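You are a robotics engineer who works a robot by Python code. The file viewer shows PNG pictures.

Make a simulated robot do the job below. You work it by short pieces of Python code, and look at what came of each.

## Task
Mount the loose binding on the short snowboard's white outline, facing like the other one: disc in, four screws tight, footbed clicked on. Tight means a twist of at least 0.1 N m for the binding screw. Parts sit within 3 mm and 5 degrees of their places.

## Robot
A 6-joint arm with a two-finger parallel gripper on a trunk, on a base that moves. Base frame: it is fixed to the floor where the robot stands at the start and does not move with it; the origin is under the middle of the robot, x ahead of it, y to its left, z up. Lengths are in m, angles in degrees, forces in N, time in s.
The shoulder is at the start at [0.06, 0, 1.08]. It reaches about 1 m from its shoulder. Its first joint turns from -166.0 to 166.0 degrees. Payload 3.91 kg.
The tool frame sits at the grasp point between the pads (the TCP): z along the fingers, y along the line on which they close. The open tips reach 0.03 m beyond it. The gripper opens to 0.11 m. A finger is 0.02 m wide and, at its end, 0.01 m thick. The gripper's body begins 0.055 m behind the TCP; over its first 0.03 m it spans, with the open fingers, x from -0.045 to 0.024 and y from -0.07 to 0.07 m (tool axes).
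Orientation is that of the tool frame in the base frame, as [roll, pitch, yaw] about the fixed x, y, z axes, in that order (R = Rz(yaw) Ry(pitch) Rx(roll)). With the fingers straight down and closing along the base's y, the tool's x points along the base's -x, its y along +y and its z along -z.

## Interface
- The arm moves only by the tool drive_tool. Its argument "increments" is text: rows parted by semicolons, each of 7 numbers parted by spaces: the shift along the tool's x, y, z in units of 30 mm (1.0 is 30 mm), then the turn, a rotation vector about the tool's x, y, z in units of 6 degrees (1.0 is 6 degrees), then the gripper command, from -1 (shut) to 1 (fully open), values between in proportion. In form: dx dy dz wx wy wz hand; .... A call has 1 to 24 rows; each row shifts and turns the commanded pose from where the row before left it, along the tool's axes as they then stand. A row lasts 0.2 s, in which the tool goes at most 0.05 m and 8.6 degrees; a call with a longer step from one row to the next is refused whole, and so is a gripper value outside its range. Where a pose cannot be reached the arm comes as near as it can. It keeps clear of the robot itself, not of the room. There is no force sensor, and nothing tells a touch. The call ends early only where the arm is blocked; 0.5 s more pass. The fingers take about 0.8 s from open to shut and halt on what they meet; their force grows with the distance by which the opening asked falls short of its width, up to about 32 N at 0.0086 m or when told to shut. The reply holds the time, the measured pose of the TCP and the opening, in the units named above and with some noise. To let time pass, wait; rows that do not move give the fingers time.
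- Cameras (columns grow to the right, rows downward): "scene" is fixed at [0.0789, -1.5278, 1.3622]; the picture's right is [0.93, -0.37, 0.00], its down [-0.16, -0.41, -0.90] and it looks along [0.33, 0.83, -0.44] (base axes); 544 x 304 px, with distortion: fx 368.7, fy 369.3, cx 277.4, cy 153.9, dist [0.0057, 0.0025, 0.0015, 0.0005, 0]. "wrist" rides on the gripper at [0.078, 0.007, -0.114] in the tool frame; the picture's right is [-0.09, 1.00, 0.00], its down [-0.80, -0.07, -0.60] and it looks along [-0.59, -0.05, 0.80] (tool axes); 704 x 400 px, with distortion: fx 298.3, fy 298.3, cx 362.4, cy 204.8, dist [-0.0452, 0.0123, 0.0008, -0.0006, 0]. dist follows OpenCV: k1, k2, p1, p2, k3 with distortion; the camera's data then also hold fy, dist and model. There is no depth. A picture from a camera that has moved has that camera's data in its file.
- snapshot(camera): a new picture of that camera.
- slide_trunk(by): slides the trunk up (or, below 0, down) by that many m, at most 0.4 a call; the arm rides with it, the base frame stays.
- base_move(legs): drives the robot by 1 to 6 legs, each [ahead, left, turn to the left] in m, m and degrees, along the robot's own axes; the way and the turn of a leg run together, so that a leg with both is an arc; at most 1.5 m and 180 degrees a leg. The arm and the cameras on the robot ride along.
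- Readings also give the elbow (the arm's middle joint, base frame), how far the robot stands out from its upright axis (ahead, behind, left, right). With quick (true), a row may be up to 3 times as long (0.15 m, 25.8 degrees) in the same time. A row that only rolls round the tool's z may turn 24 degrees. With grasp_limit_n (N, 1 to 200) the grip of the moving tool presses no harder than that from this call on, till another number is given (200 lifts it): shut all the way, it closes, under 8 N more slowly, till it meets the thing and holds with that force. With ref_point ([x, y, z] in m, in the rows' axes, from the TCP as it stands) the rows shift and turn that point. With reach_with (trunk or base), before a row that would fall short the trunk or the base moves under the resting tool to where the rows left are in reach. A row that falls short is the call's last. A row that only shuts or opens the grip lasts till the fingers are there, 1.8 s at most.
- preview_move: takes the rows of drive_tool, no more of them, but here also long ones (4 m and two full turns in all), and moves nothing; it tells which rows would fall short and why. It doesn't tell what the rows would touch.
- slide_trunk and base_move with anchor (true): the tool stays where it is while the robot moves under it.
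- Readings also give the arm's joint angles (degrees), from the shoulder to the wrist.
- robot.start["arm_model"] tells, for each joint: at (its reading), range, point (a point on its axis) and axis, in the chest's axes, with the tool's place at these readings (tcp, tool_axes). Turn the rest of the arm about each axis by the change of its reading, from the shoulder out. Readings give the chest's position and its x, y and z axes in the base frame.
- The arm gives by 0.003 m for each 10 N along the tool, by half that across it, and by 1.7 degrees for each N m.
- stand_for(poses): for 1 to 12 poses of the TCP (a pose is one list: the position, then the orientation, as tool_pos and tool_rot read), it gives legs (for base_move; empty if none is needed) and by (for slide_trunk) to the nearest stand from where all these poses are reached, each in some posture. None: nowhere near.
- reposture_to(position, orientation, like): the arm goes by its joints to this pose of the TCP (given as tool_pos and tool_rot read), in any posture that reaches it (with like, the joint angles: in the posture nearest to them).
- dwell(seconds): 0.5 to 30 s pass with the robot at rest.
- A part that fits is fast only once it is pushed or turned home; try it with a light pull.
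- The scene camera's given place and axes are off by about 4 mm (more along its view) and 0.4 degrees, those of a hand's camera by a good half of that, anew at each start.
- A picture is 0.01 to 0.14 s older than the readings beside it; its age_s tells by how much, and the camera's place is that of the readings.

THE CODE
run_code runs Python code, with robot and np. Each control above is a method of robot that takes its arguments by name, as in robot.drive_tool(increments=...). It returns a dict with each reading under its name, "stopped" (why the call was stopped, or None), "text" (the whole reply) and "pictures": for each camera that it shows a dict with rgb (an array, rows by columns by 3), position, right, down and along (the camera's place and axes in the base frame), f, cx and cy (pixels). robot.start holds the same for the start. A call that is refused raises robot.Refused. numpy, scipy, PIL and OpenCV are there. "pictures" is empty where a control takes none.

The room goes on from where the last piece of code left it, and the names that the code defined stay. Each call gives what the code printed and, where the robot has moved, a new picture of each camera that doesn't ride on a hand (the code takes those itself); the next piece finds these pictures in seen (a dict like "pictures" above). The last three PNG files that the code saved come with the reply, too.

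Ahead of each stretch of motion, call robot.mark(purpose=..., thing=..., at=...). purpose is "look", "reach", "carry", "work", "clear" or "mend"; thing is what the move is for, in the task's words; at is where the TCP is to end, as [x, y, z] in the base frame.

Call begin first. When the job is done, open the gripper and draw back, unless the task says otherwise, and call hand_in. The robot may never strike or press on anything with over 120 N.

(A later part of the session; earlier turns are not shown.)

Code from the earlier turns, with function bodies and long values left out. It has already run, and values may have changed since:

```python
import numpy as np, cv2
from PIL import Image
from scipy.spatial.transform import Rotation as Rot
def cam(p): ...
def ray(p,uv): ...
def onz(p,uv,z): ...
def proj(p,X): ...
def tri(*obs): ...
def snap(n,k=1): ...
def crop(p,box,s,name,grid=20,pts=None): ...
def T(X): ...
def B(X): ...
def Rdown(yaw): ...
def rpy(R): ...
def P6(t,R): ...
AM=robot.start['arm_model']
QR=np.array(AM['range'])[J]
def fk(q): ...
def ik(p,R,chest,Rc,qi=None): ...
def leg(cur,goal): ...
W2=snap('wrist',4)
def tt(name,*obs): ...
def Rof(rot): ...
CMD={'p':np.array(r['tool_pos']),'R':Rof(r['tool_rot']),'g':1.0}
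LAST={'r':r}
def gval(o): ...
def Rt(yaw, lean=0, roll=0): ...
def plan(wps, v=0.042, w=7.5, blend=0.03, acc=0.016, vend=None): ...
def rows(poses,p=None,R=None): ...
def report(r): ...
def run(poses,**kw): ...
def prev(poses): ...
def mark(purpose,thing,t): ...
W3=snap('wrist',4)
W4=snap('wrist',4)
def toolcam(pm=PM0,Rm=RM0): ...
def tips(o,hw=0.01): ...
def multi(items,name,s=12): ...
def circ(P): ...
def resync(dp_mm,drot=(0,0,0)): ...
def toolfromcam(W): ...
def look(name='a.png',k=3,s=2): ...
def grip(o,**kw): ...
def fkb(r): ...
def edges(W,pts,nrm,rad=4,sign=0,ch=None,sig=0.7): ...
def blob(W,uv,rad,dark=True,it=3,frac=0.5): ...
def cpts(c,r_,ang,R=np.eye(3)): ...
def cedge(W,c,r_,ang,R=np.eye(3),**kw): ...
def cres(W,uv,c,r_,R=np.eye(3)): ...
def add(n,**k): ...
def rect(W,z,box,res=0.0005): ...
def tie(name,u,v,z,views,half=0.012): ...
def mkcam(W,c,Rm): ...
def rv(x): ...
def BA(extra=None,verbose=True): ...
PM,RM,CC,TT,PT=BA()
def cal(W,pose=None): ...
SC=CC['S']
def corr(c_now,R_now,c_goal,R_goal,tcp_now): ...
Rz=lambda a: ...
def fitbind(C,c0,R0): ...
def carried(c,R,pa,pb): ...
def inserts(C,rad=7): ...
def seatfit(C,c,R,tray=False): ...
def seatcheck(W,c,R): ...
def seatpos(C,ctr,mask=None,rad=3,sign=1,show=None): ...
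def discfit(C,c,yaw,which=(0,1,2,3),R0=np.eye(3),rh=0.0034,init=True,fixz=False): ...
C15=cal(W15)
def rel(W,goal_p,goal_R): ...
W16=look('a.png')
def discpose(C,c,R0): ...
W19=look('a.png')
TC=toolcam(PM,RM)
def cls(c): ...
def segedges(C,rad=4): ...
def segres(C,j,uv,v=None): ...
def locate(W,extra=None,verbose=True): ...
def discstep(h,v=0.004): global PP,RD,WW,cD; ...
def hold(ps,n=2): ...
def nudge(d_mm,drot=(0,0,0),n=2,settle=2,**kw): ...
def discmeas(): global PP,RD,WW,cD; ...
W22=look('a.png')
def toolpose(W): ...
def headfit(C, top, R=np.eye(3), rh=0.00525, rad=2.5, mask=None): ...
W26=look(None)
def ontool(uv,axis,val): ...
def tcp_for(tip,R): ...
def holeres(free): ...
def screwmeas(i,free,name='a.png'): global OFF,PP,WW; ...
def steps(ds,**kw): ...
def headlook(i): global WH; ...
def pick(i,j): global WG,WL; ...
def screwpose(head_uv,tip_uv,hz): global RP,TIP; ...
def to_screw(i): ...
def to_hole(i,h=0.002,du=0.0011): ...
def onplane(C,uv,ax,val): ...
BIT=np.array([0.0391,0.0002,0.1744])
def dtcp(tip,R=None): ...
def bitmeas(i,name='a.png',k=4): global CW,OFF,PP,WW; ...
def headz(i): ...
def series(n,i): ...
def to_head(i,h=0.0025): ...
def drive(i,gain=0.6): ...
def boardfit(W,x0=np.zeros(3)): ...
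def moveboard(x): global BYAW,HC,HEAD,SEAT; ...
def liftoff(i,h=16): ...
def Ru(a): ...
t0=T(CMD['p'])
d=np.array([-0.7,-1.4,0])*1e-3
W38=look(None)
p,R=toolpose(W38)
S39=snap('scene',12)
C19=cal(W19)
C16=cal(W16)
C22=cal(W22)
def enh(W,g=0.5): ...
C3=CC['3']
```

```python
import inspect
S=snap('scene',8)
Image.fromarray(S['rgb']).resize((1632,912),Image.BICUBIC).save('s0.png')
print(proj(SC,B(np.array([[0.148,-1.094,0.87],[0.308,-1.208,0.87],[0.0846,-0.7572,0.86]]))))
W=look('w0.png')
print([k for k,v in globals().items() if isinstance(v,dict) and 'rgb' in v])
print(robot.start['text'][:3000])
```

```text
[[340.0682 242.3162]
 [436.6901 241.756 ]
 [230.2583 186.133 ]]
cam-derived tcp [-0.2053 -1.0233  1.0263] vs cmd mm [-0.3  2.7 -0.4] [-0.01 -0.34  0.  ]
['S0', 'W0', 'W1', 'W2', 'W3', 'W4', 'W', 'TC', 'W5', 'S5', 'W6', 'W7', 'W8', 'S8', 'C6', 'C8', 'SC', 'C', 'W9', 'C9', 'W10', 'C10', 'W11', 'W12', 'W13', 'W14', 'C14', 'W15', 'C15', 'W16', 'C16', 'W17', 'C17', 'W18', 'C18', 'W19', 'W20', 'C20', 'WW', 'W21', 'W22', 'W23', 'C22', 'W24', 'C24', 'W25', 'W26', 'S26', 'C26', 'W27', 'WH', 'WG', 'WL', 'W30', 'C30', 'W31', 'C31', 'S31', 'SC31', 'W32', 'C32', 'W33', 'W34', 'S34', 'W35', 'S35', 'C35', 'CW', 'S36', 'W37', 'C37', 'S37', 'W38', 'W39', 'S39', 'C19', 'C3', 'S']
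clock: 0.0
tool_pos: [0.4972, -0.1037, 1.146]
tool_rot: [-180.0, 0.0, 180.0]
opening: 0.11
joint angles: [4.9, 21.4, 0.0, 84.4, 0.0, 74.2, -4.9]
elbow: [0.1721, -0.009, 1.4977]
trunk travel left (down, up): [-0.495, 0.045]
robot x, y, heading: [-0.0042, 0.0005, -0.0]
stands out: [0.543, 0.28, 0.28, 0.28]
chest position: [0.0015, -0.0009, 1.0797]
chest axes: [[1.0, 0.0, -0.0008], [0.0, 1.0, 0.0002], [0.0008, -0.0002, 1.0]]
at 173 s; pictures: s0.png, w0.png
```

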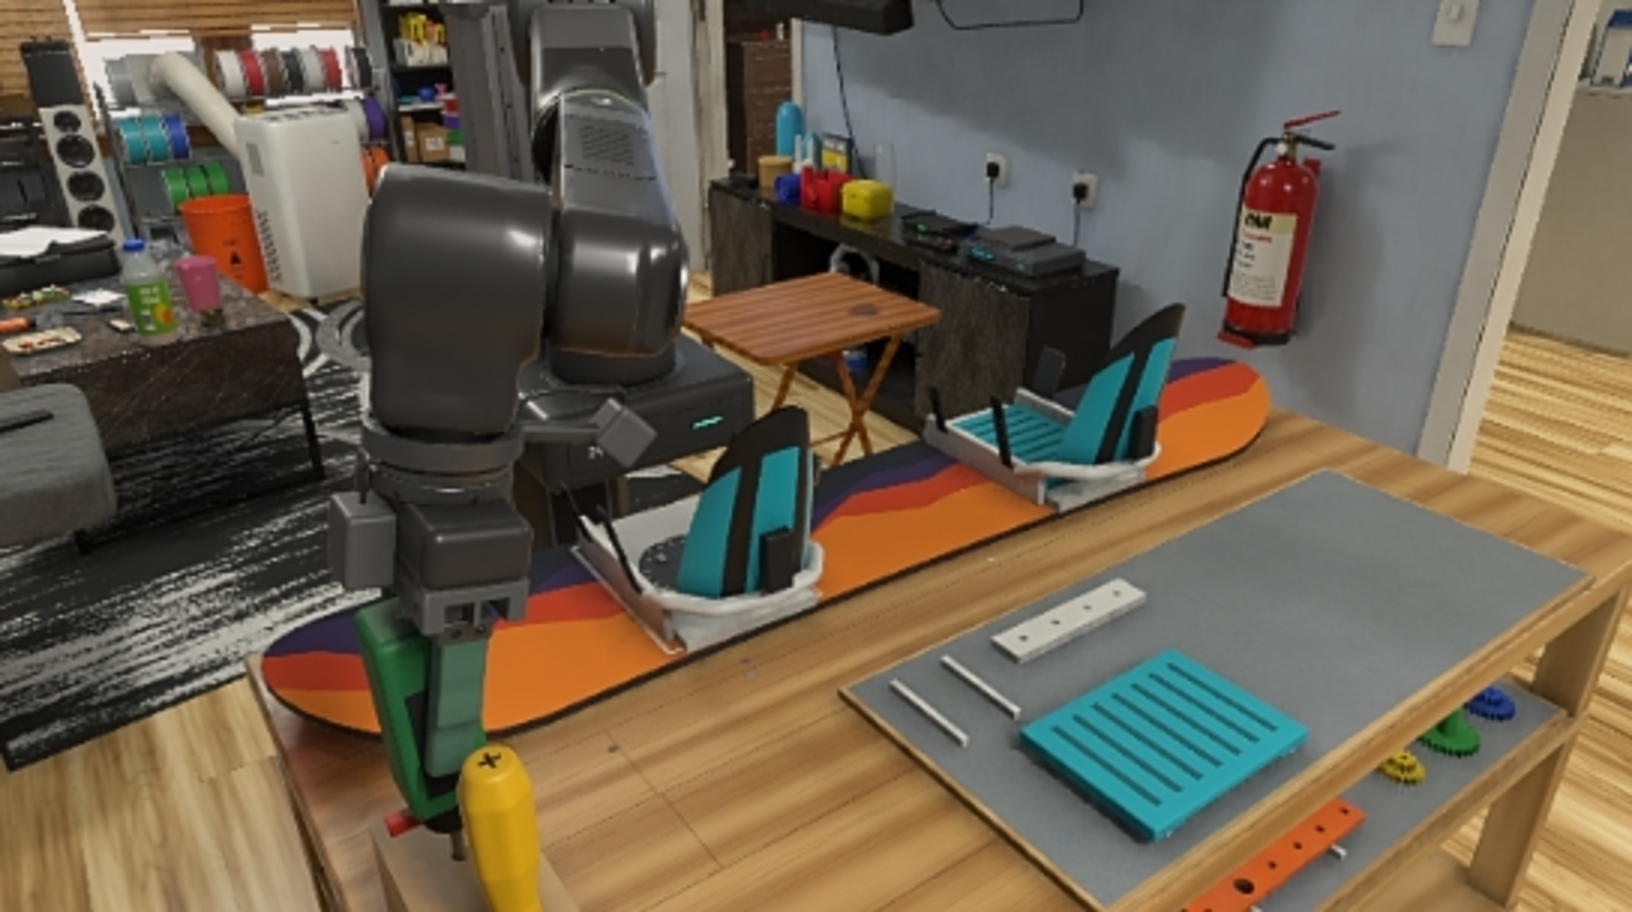

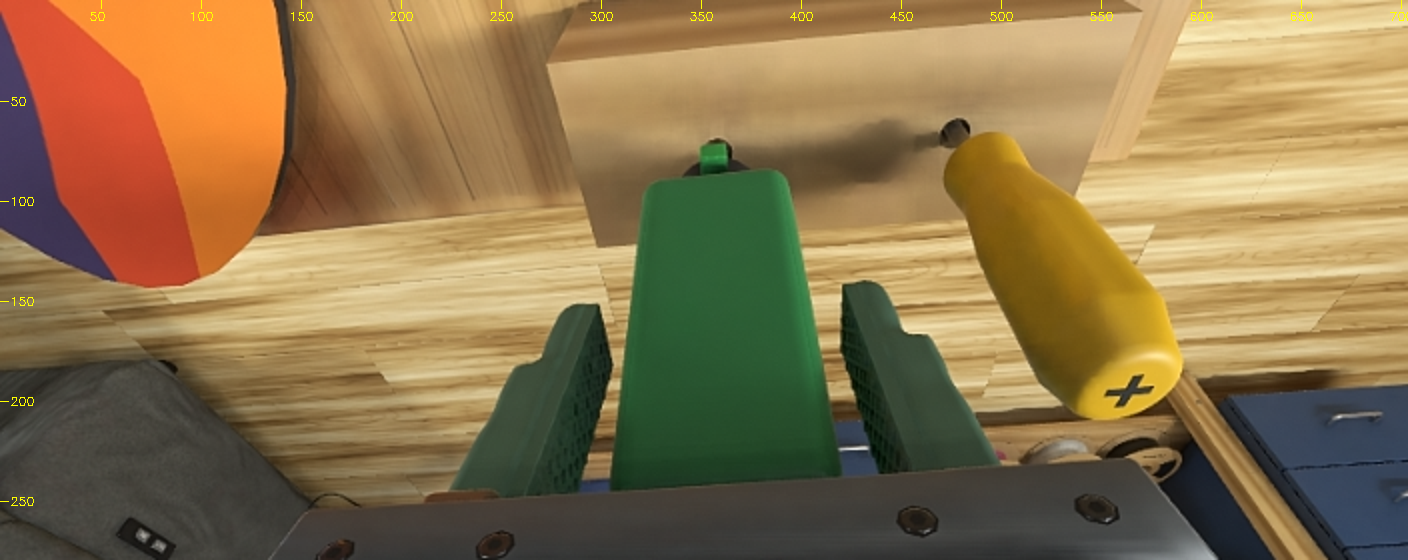

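```python
S=snap('scene',24)
crop(S,(320,200,450,295),11,'s0.png',10)
fb=B(np.array([[0.148,-1.094,0.87],[0.308,-1.094,0.87],[0.308,-1.208,0.87],[0.148,-1.208,0.87]]))
for k,v in list(globals().items()):
    if isinstance(v,dict) and 'rgb' in v and k[0]=='W':
        c=np.array(v['position']); d=(fb-c)@np.array(v['along'])
        if (d>0.02).all():
            uv=proj(v,fb); ok=((uv[:,0]>0)&(uv[:,0]<704)&(uv[:,1]>0)&(uv[:,1]<260)).sum()
            if ok: print(k,ok,T(c).round(3),uv.round(0).tolist())
```

```text
W1 1 [ 0.316 -0.548  1.262] [[148.0, 254.0], [231.0, 280.0], [220.0, 310.0], [143.0, 287.0]]
W2 2 [ 0.089 -0.744  1.26 ] [[419.0, 230.0], [512.0, 222.0], [501.0, 267.0], [419.0, 274.0]]
W3 4 [ 0.339 -0.9    1.245] [[310.0, 195.0], [407.0, 152.0], [434.0, 211.0], [346.0, 244.0]]
W4 2 [ 0.693 -1.005  1.115] [[431.0, 294.0], [440.0, 248.0], [516.0, 243.0], [491.0, 290.0]]
W14 1 [ 0.053 -0.687  1.127] [[482.0, 273.0], [593.0, 257.0], [574.0, 297.0], [479.0, 310.0]]
W15 2 [ 0.199 -0.98   1.041] [[419.0, 197.0], [672.0, 20.0], [708.0, 166.0], [497.0, 276.0]]
W16 1 [ 0.205 -0.975  1.009] [[426.0, 234.0], [730.0, 43.0], [753.0, 202.0], [508.0, 311.0]]
W17 1 [ 0.206 -0.978  1.007] [[423.0, 234.0], [734.0, 36.0], [758.0, 200.0], [509.0, 312.0]]
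W18 1 [ 0.206 -0.977  1.007] [[424.0, 234.0], [731.0, 37.0], [755.0, 198.0], [509.0, 311.0]]
W19 3 [ 0.205 -0.978  1.052] [[414.0, 193.0], [647.0, 25.0], [688.0, 162.0], [490.0, 268.0]]
WW 2 [ 0.072 -0.677  1.151] [[428.0, 235.0], [525.0, 227.0], [507.0, 262.0], [424.0, 268.0]]
W22 1 [ 0.248 -0.934  1.026] [[272.0, 266.0], [484.0, 239.0], [476.0, 325.0], [313.0, 341.0]]
W23 1 [ 0.249 -0.933  1.026] [[272.0, 266.0], [483.0, 239.0], [475.0, 325.0], [313.0, 341.0]]
W26 2 [ 0.249 -0.931  1.042] [[276.0, 255.0], [476.0, 228.0], [470.0, 314.0], [315.0, 330.0]]
WL 2 [ 0.354 -0.933  1.041] [[145.0, 260.0], [330.0, 244.0], [351.0, 323.0], [204.0, 332.0]]
at 173 s; pictures: s0.png
```

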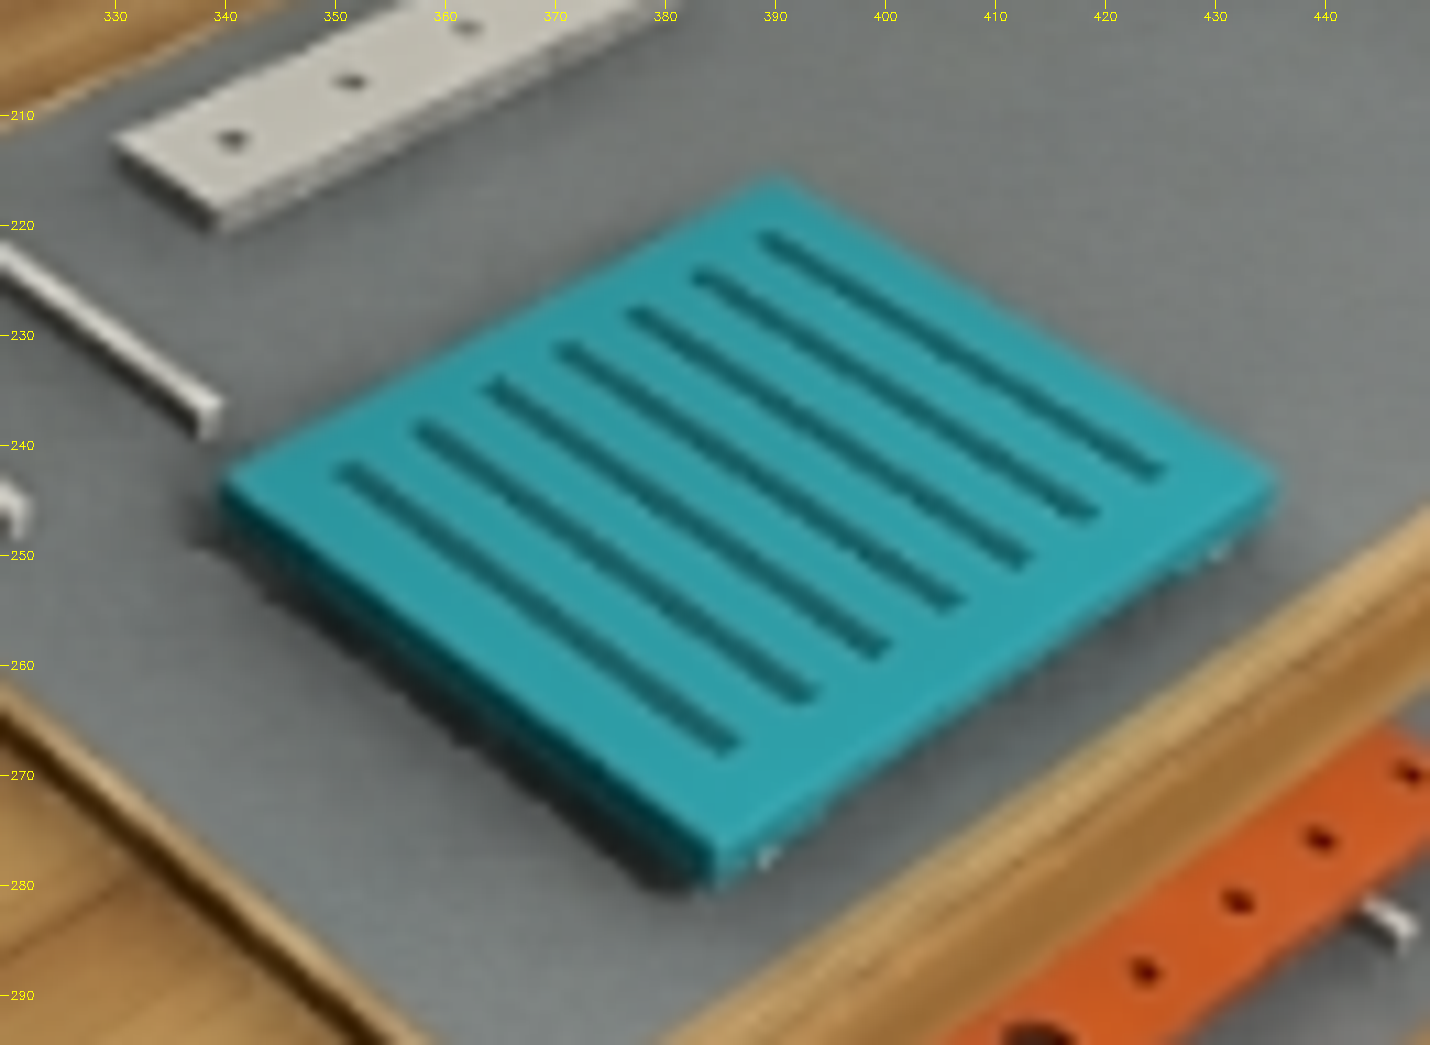

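```python
crop(W19,(380,0,704,290),4,'a.png',20)
crop(W3,(290,130,460,260),8,'b.png',10)
crop(W26,(230,190,520,290),5,'c.png',20)
```

```text
at 173 s; pictures: a.png, b.png, c.png
```

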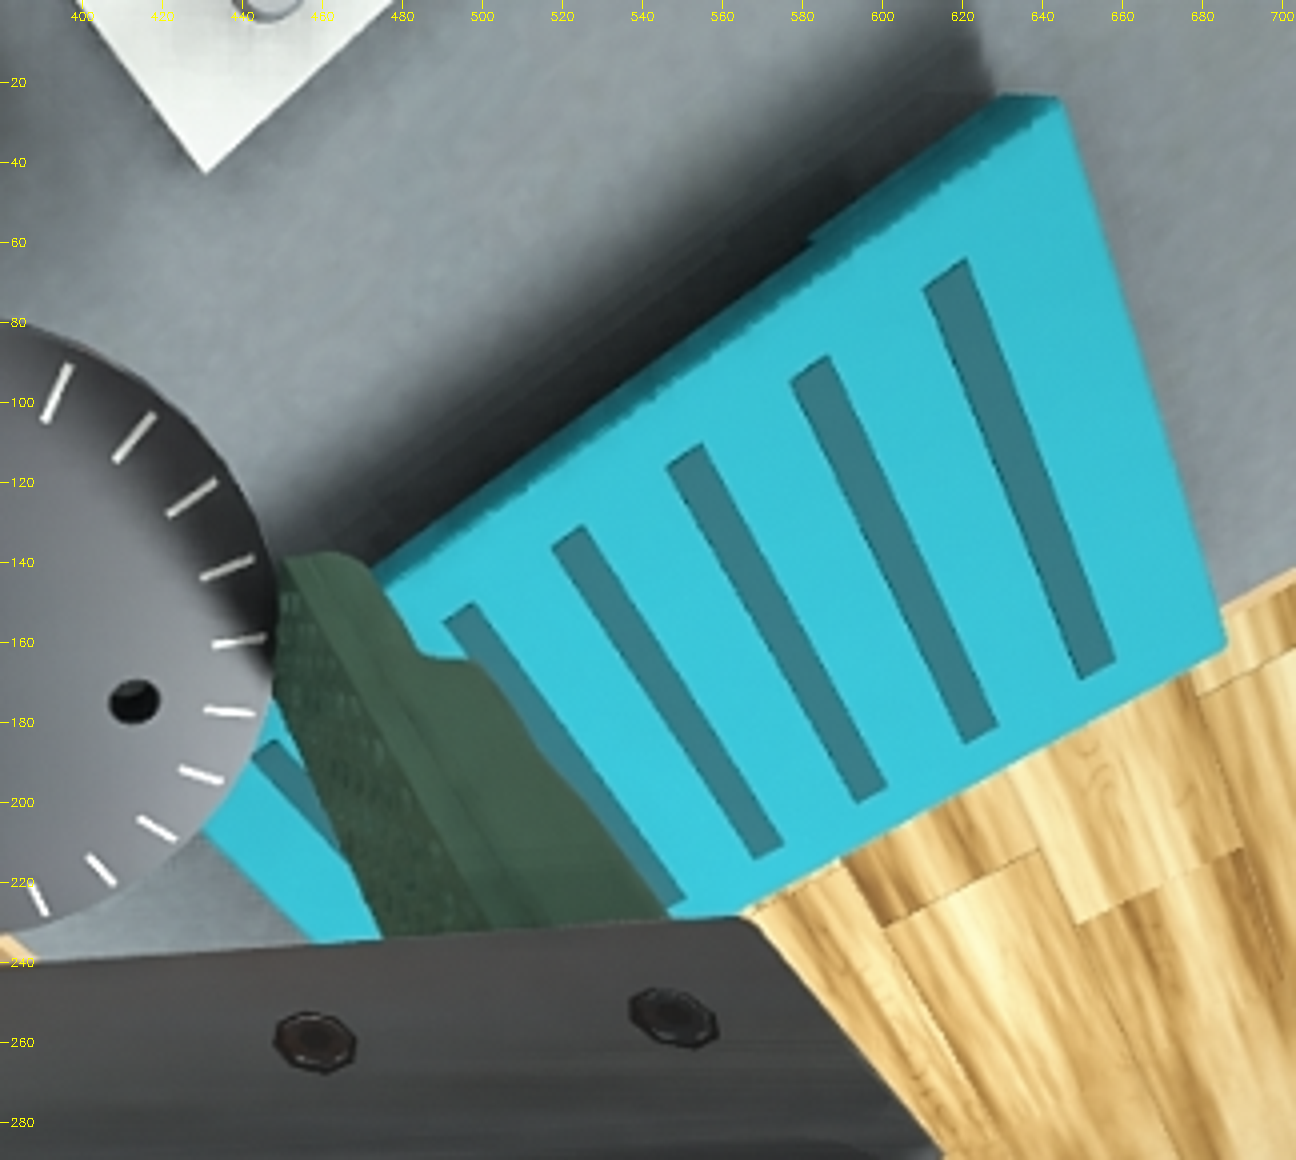

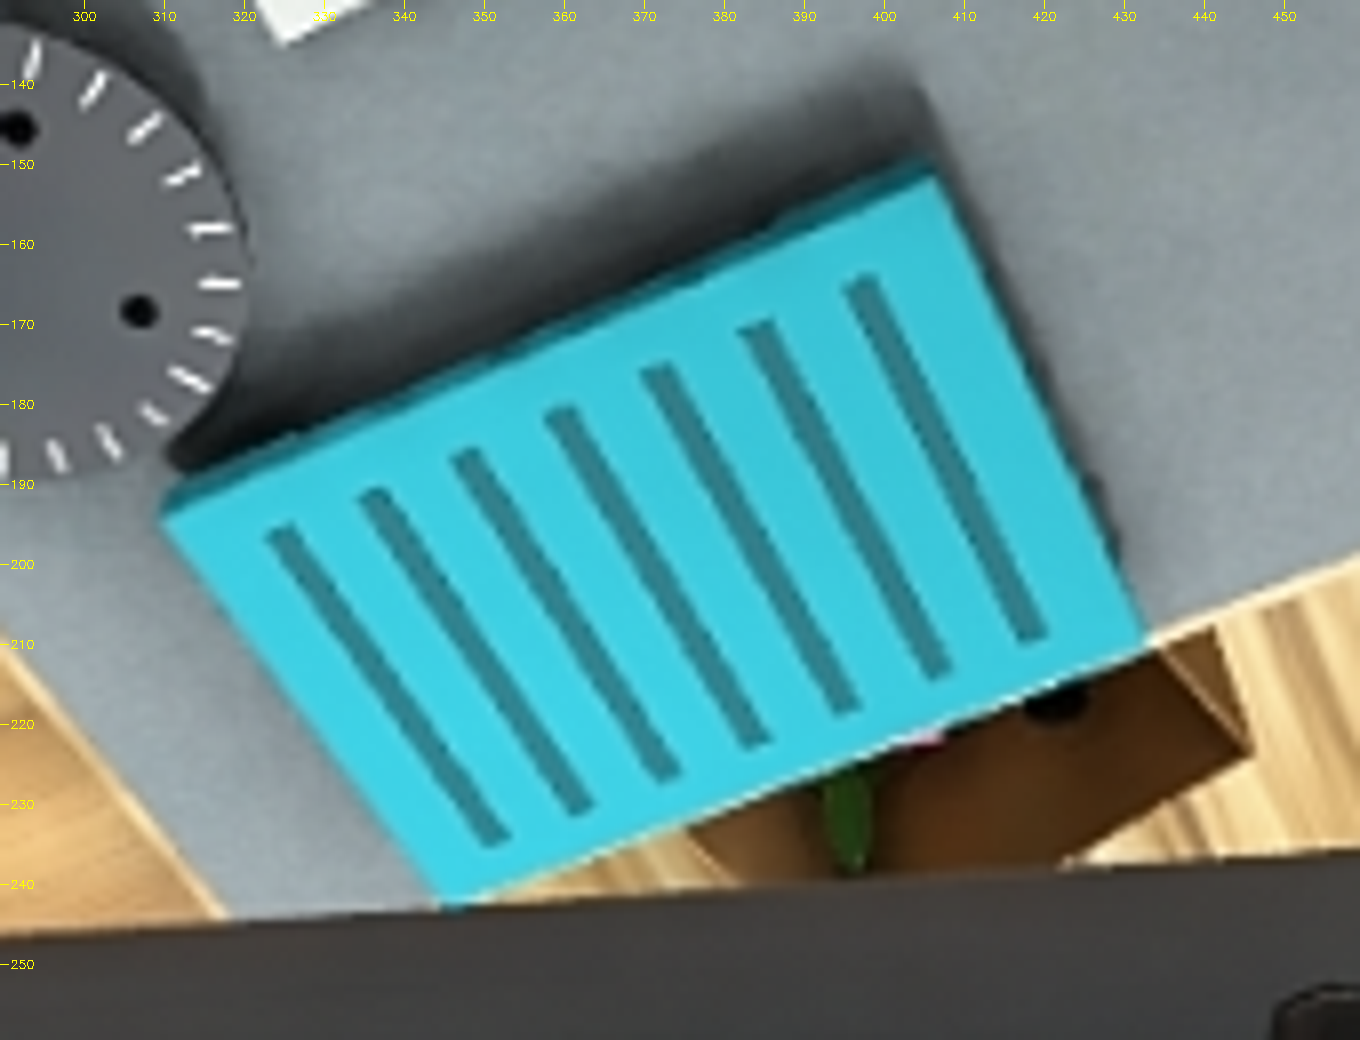

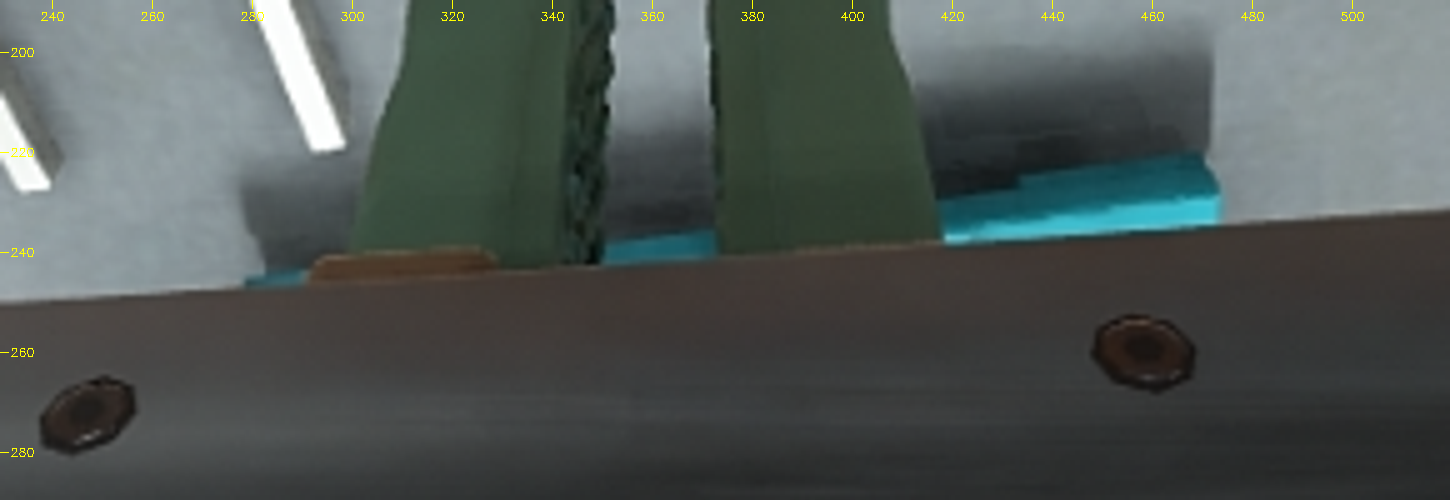

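```python
print(AM); print(QR); print(LAST['r']['text'])
print('TC',{k:v for k,v in TC.items() if k!='rgb'})
crop(W26,(150,90,500,260),4,'a.png',20)
crop(W19,(100,0,450,260),4,'b.png',20)
crop(W4,(380,200,560,300),7,'c.png',10)
```

```text
{'at': [4.94, 21.43, 0.0, 84.42, 0.0, 74.16, -4.94], 'range': [[-164.0, 164.0], [-84.0, 118.0], [0.0, 0.0], [2.0, 152.0], [-164.0, 164.0], [-115.0, 115.0], [-172.0, 172.0]], 'point': [[0.0593, 0.0002, -0.1798], [0.0592, 0.0002, 0.0002], [0.106, -0.0038, 0.1203], [0.169, -0.0092, 0.4188], [0.2659, -0.0176, 0.3393], [0.4949, -0.1027, 0.2727], [0.495, -0.1027, 0.2027]], 'axis': [[0.0008, -0.0002, -1.0], [0.086, 0.9963, -0.0002], [0.0, 0.0, 0.0], [0.086, 0.9963, -0.0002], [0.9586, -0.0828, -0.2723], [0.086, 0.9963, -0.0002], [0.0007, -0.0002, -1.0]], 'slides': [False, False, False, False, False, False, False], 'tcp': [0.4951, -0.1027, 0.0677], 'tool_axes': [[-1.0, 0.0, -0.0007], [0.0, 1.0, -0.0002], [0.0007, -0.0002, -1.0]]}
[[-164.  164.]
 [ -84.  118.]
 [   2.  152.]
 [-164.  164.]
 [-115.  115.]
 [-172.  172.]]
clock: 173.2
tool_pos: [0.0571, -1.0438, 1.0279]
tool_rot: [-179.9, 12.3, 14.6]
opening: 0.0618
joint angles: [22.7, 65.6, 0.0, 30.4, -11.4, 79.0, 67.4]
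elbow: [0.2234, -0.6932, 1.3018]
joints allow a turn about the tool's z of: [100.0, -240.0]
trunk travel left (down, up): [-0.495, 0.045]
robot x, y, heading: [0.2734, -0.2671, -77.1]
stands out: [0.776, 0.28, 0.28, 0.416]
chest position: [0.2723, -0.2689, 1.08]
chest axes: [[0.2254, -0.9743, -0.002], [0.9743, 0.2254, 0.0012], [-0.0007, -0.0022, 1.0]]
TC {'position': array([ 0.0775,  0.0075, -0.1143]), 'right': array([-0.0877,  0.9961, -0.0006]), 'down': array([-0.8022, -0.071 , -0.5929]), 'along': array([-0.5906, -0.0515,  0.8053]), 'f': 298.3, 'cx': 362.4, 'cy': 204.8, 'fy': 298.3, 'dist': array([-0.0452,  0.0123,  0.0008, -0.0006,  0.    ]), 'model': 'radial', 'age_s': 0.048}
at 173 s; pictures: a.png, b.png, c.png
```

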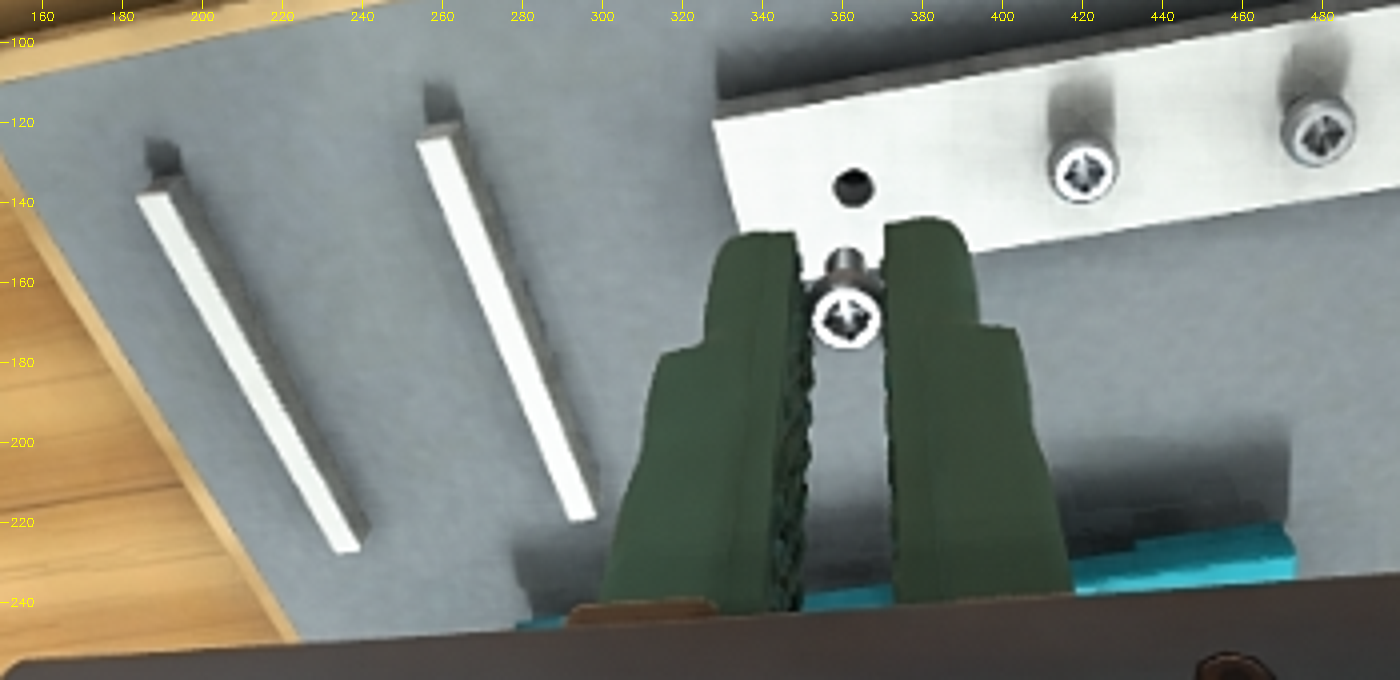

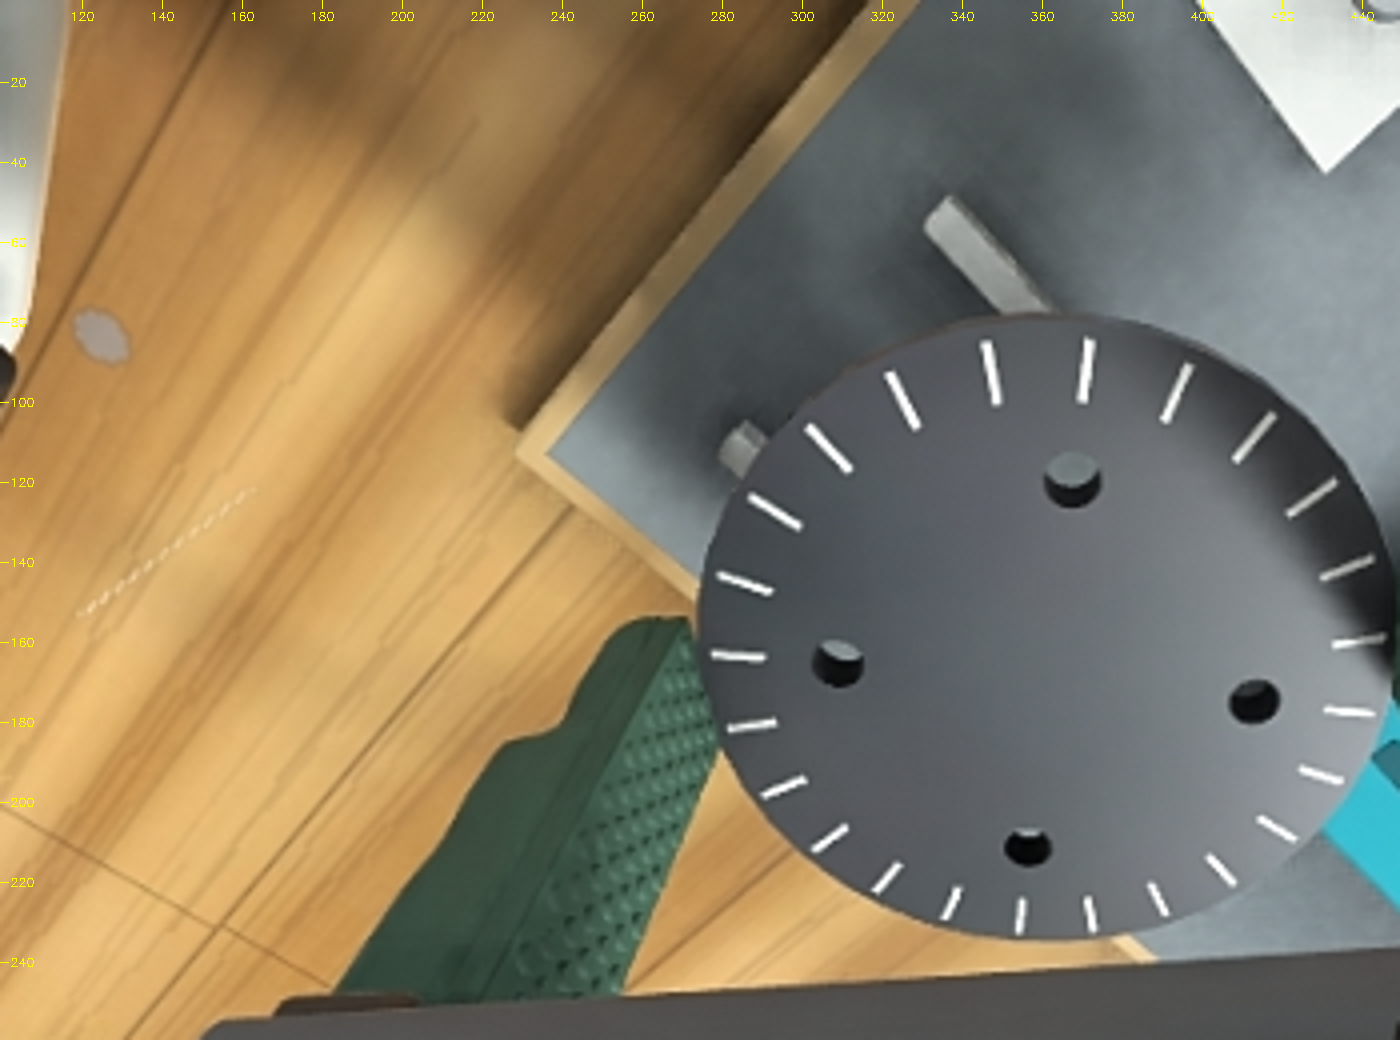

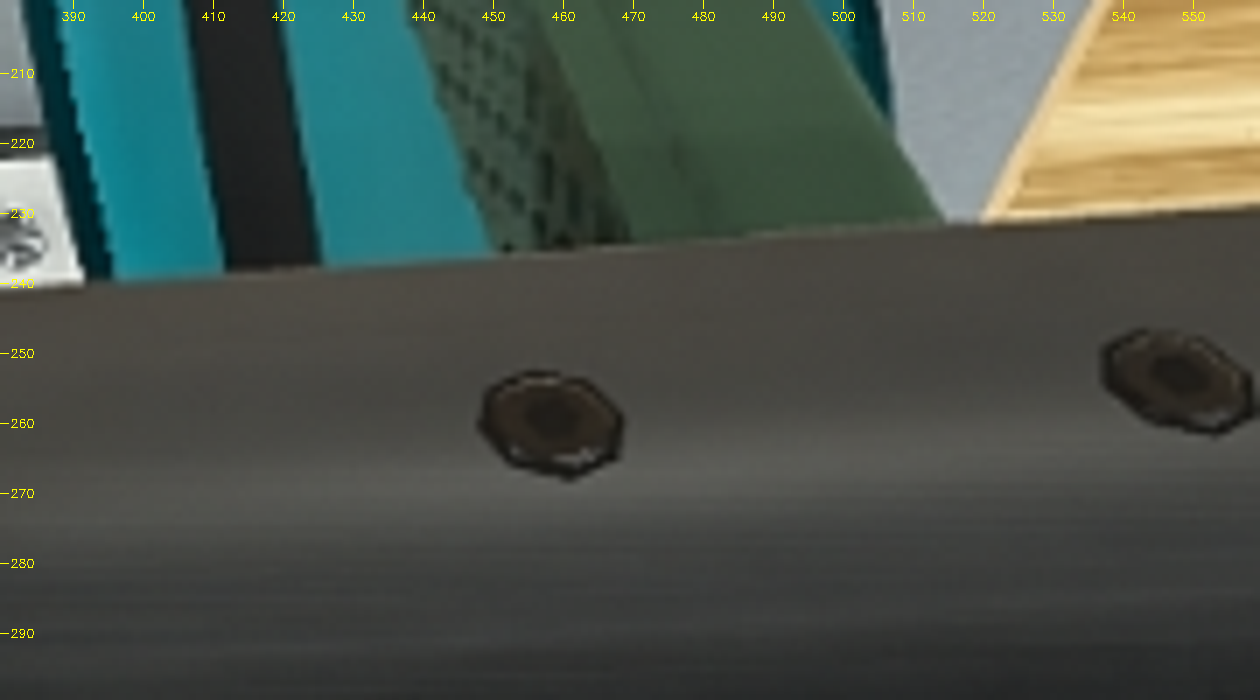

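```python
np.set_printoptions(precision=4,suppress=True)
crop(W26,(175,105,275,150),13,'a.png',10)
crop(W26,(420,185,490,245),16,'b.png',10)
crop(S,(290,212,345,252),22,'c.png',5)
C26=cal(W26); C19=cal(W19); C3=cal(W3)
print('tray corner',[ (T(x[0]),x[1]) for x in [tri((C19,(236.2,112.8)),(SC,(282.6,230.0)))]])
print(proj(C26,B(np.array([[0.096,-0.970,0.85]]))),proj(C3,B(np.array([[0.096,-0.970,0.85]]))))
```

```text
tray corner [(array([ 0.0943, -0.97  ,  0.8483]), [0.0012, 0.0012])]
[[144.2445 112.3248]] [[233.0724 137.2239]]
at 173 s; pictures: a.png, b.png, c.png
```

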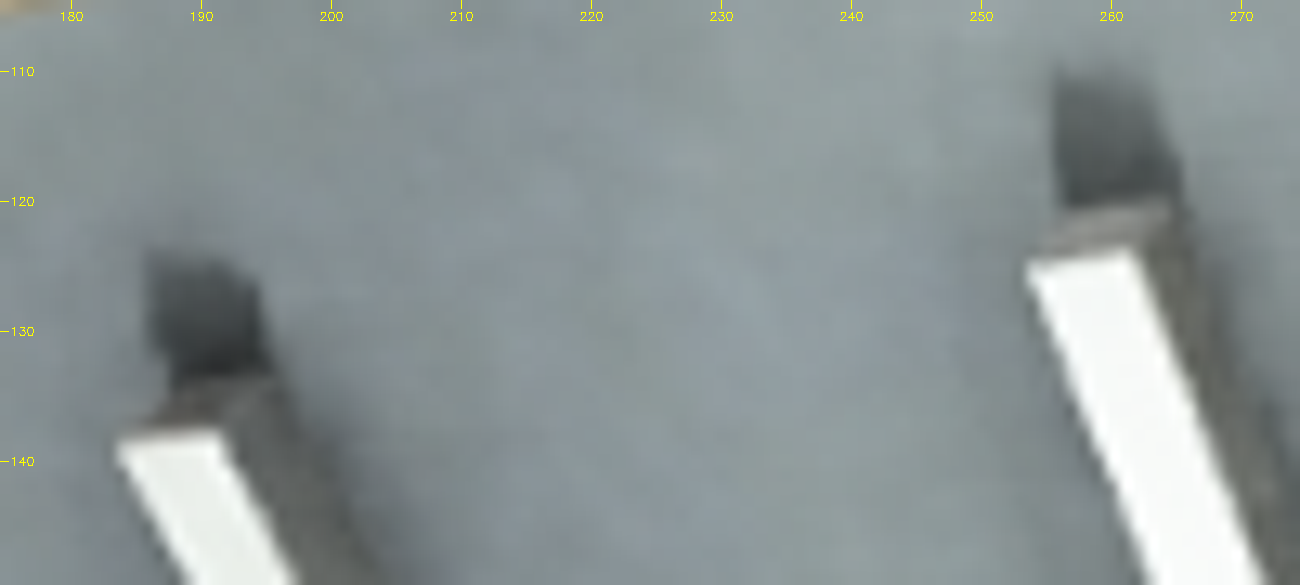

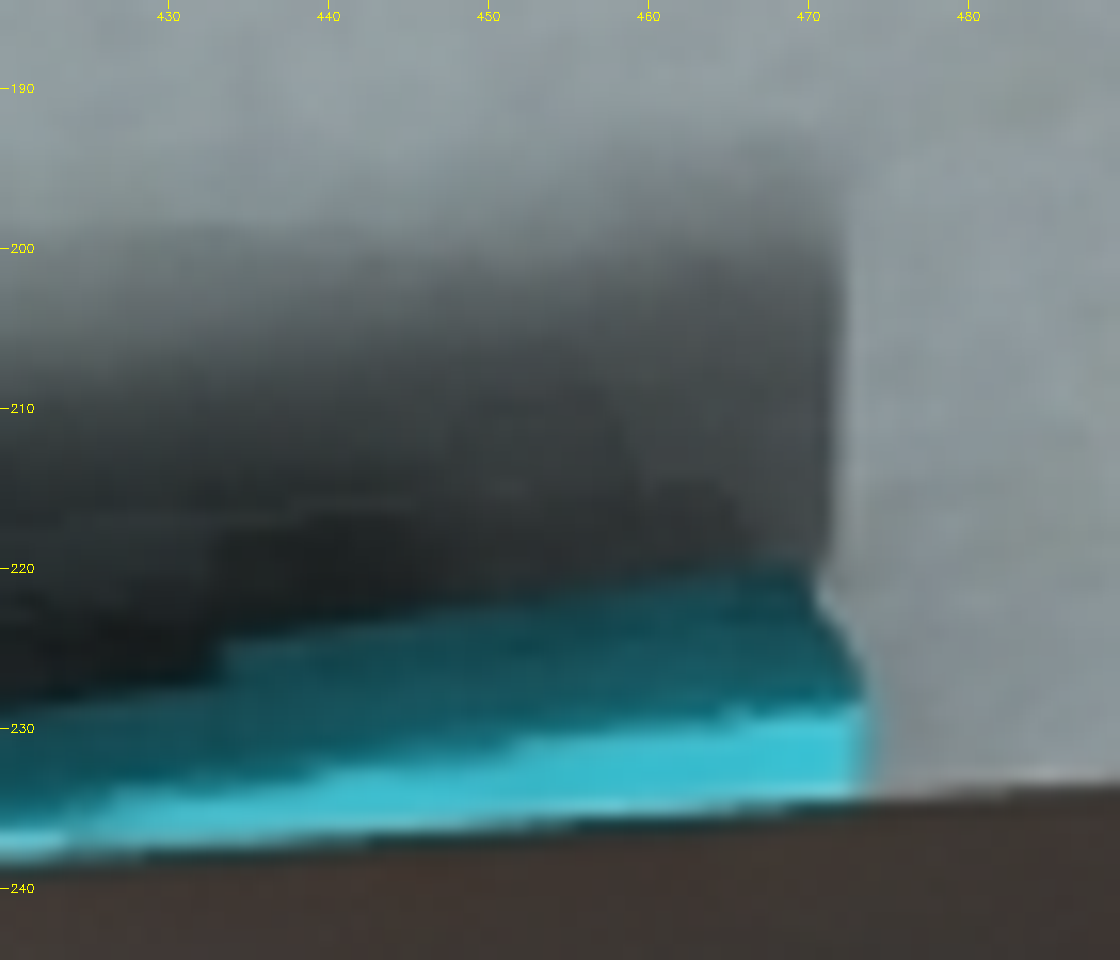

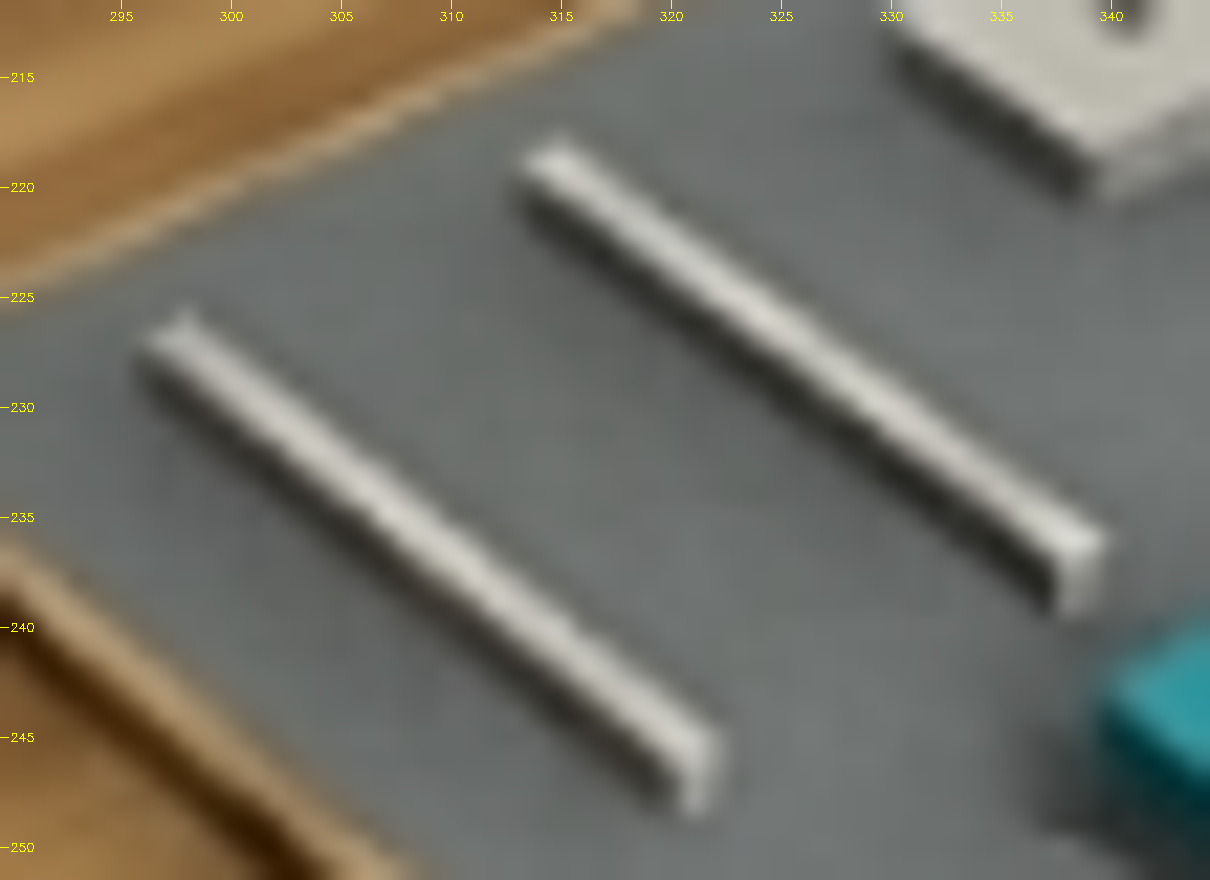

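```python
for top,bot in [((183.4,138.4),(187.6,133.8)),((253.4,124.6),(256.3,120.6))]:
    X=onz(C26,top,0.858)[0]; hs=np.linspace(0.004,0.014,101)
    e=[np.linalg.norm(proj(C26,X-[0,0,h])[0]-bot) for h in hs]; print(T(X),hs[np.argmin(e)],min(e))
def Rh(psi,phi,roll=0):
    c,s=np.cos(np.radians(phi)),np.sin(np.radians(phi))
    M=np.array([[0,1,0],[s,0,c],[c,0,-s]]).T
    M=Rot.from_euler('z',psi,degrees=True).as_matrix()@M@Rot.from_euler('z',roll,degrees=True).as_matrix()
    return np.array([B(M[:,i]) for i in range(3)]).T
print(np.abs(Rh(0,90)-Rt(-90)).max())
def chest_at(u,v,hd): return B([u,v,1.08]),Rot.from_euler('z',hd+14.5,degrees=True).as_matrix()
ch=np.array(LAST['r']['chest_position']) if 'chest_position' in LAST['r'] else None
print(LAST['r'].keys())
c0,Rc0=chest_at(0.198,-0.327,-91.6)
q=np.array([22.7,65.6,30.4,-11.4,79,67.4])
for t,R in [((-0.185,-1.02,1.12),Rt(-180,12.7)),((0.0,-1.1,1.08),Rh(-40,80)),((0.14,-1.151,0.93),Rh(0,70)),((0.16,-1.151,0.89),Rh(0,70)),((0.18,-1.151,0.97),Rh(0,70)),((0.235,-1.151,1.02),Rh(0,70)),((0.22,-1.12,1.08),Rh(0,65))]:
    q,e=ik(B(t),R,c0,Rc0,q); print(t,q,e)
q1=q.copy()
for bu,bv,hd in [(0.198,-0.03,-91.6),(0.30,-0.08,-91.6),(0.36,-0.09,-91.6),(0.40,-0.15,-91.6),(0.45,-0.2,-91.6)]:
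    c1,Rc1=chest_at(bu,bv,hd); q=q1.copy(); print('base',bu,bv)
    for t,R in [((0.27,-0.75,1.12),Rh(-20,60)),((0.2,-0.62,1.08),Rh(-55,40)),((0.09,-0.58,1.0),Rh(-91.6,25)),((0.089,-0.62,0.866),Rh(-91.6,0)),((0.087,-0.648,0.885),Rh(-91.6,0)),((0.087,-0.68,0.94),Rh(-91.6,40)),((0.085,-0.757,0.9),Rh(-91.6,85))]:
        q,e=ik(B(t),R,c1,Rc1,q); print('  ',t,q,e)
```

```text
[ 0.118  -0.9895  0.858 ] 0.0066 0.7402742355836647
[ 0.1679 -0.9893  0.858 ] 0.0068000000000000005 0.19027024052621191
6.123233995736766e-17
dict_keys(['stopped', 'text', 'clock', 'tool_pos', 'tool_rot', 'opening', 'joint angles', 'elbow', "joints allow a turn about the tool's z of", 'trunk travel left (down, up)', 'robot x, y, heading', 'stands out', 'chest position', 'chest axes', 'pictures'])
(-0.185, -1.02, 1.12) [ 21.3  61.3  24.6 -11.7  89.2  66.8] 0.0
(0.0, -1.1, 1.08) [11.3 63.1 23.5  8.9 88.9 27.3] 0.0
(0.14, -1.151, 0.93) [ 3.3 80.1 11.5 19.9 90.3 -5.1] 0.0
(0.16, -1.151, 0.89) [ 1.8 82.  13.7 20.  85.8 -5.1] 0.0
(0.18, -1.151, 0.97) [ 0.3 76.5 12.7 20.  91.4 -1.5] 0.0
(0.235, -1.151, 1.02) [-3.8 73.5 11.2 20.1 94.3  3.9] 0.0
(0.22, -1.12, 1.08) [-1.3 65.  19.4 25.1 95.3  2.1] 0.0
base 0.198 -0.03
   (0.27, -0.75, 1.12) [-4.7 45.9 50.  28.7 73.5 17.4] 0.0
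   (0.2, -0.62, 1.08) [ 6.3 27.3 92.8 62.2 36.1  2.3] 0.0
   (0.09, -0.58, 1.0) [ 26.1  38.7 113.7 142.9  41.3 -72.1] 0.0
   (0.089, -0.62, 0.866) [ 25.6  76.8 102.1 154.4  88.9 -89.5] 0.0
   (0.087, -0.648, 0.885) [ 24.   73.4  99.9 155.8  83.8 -87.2] 0.0
   (0.087, -0.68, 0.94) [ 15.8  47.1  90.2 116.9  13.5 -37.9] 0.0
   (0.085, -0.757, 0.9) [  9.2  62.7  54.7 164.  -55.6 -90.3] 0.2502
base 0.3 -0.08
   (0.27, -0.75, 1.12) [ 5.2 41.1 58.3 30.2 75.3  6.8] 0.0
   (0.2, -0.62, 1.08) [22.2 26.1 94.7 62.  47.9 -8.2] 0.0
   (0.09, -0.58, 1.0) [ 42.6  38.2 110.2 119.5  44.8 -59.7] 0.0
   (0.089, -0.62, 0.866) [ 42.8  76.1  99.4 137.1  86.7 -86.9] 0.0
   (0.087, -0.648, 0.885) [ 40.2  72.8  97.8 139.4  82.8 -83.9] 0.0
   (0.087, -0.68, 0.94) [ 28.2  46.3  91.1  99.5  21.5 -29.2] 0.0
   (0.085, -0.757, 0.9) [12.1 60.9 60.1  1.3 54.2 77.2] 0.0
base 0.36 -0.09
   (0.27, -0.75, 1.12) [11.1 41.8 56.9 30.4 78.8  1.9] 0.0
   (0.2, -0.62, 1.08) [ 30.   28.5  91.1  59.8  54.4 -11.1] 0.0
   (0.09, -0.58, 1.0) [ 48.8  39.8 104.  108.8  46.  -51.9] 0.0
   (0.089, -0.62, 0.866) [ 49.6  75.3  94.  129.9  83.  -81.8] 0.0
   (0.087, -0.648, 0.885) [ 46.9  72.4  92.5 132.1  79.7 -78.8] 0.0
   (0.087, -0.68, 0.94) [ 33.8  47.7  87.   88.7  25.2 -21.8] 0.0
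   (0.085, -0.757, 0.9) [17.5 62.3 56.8  1.8 56.2 71.6] 0.0
base 0.4 -0.15
   (0.27, -0.75, 1.12) [16.6 36.7 65.6 30.7 78.5 -4.6] 0.0
   (0.2, -0.62, 1.08) [ 39.2  26.6  94.4  58.5  60.6 -17.2] 0.0
   (0.09, -0.58, 1.0) [ 58.7  39.4 104.3  99.4  51.7 -49.9] 0.0
   (0.089, -0.62, 0.866) [ 59.4  75.1  94.2 120.2  84.5 -80.7] 0.0
   (0.087, -0.648, 0.885) [ 56.3  72.2  93.3 122.9  81.9 -77.8] 0.0
   (0.087, -0.68, 0.94) [ 42.3  46.4  90.5  87.   31.1 -26.9] 0.0
   (0.085, -0.757, 0.9) [22.9 58.7 64.9  2.5 51.9 65.6] 0.0
base 0.45 -0.2
   (0.27, -0.75, 1.12) [ 23.4  34.1  69.8  30.3  80.5 -11.3] 0.0
   (0.2, -0.62, 1.08) [ 48.8  27.3  93.5  55.7  67.6 -22.1] 0.0
   (0.09, -0.58, 1.0) [ 67.5  40.7 100.5  90.3  56.8 -46.2] 0.0
   (0.089, -0.62, 0.866) [ 68.1  74.7  90.6 111.2  84.5 -76.3] 0.0
   (0.087, -0.648, 0.885) [ 64.9  72.   90.2 114.   82.5 -73.7] 0.0
   (0.087, -0.68, 0.94) [ 50.7  46.8  89.7  81.2  36.8 -27.2] 0.0
   (0.085, -0.757, 0.9) [29.3 57.3 67.9  3.1 50.6 58.8] 0.0
at 173 s; pictures: none, as the robot has not moved
```

```python
mark('clear','screwdriver',(-0.185,-1.02,1.12))
ps=plan([((-0.187,-1.024,1.115),Rt(-180,12.7),None),((-0.10,-1.04,1.125),Rt(-160,8),None),((0.04,-1.09,1.07),Rh(-20,80),0.066),((0.145,-1.128,0.965),Rh(0,75),0.066)])
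ts=np.array([T(p[0]) for p in ps]); print(ts.round(3)); prev(ps)
```

```text
[[-0.203 -1.026  1.037]
 [-0.197 -1.025  1.064]
 [-0.187 -1.025  1.101]
 [-0.165 -1.028  1.118]
 [-0.133 -1.034  1.121]
 [-0.104 -1.04   1.123]
 [-0.082 -1.046  1.118]
 [-0.062 -1.054  1.11 ]
 [-0.042 -1.061  1.102]
 [-0.023 -1.068  1.095]
 [-0.003 -1.075  1.087]
 [ 0.017 -1.082  1.079]
 [ 0.037 -1.089  1.069]
 [ 0.063 -1.098  1.047]
 [ 0.091 -1.108  1.019]
 [ 0.119 -1.119  0.991]
 [ 0.137 -1.125  0.973]
 [ 0.145 -1.128  0.965]]
every row is in reach
at 173 s; pictures: scene
```

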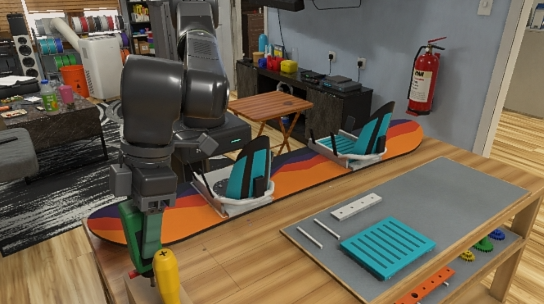

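```python
mark('reach','footbed',(0.172,-1.13,0.891))
run(hold(ps,1))
W40=look('a.png',k=4); S40=snap('scene',6); crop(S40,(0,0,544,304),2.5,'b.png',0)
```

```text
t 177.8 stopped None tcp [ 0.145  -1.1262  0.9644] err mm [ 0.   1.8 -0.6] rot err [-0.1  0.1 -0.4] open 0.066 q [1.6, 70.8, 0.0, 25.2, 15.0, 84.7, -4.3]
cam-derived tcp [ 0.1447 -1.1262  0.9639] vs cmd mm [-0.3  1.8 -1.1] [-0.12 -0.03 -0.37]
at 178 s; pictures: scene, a.png, b.png
```

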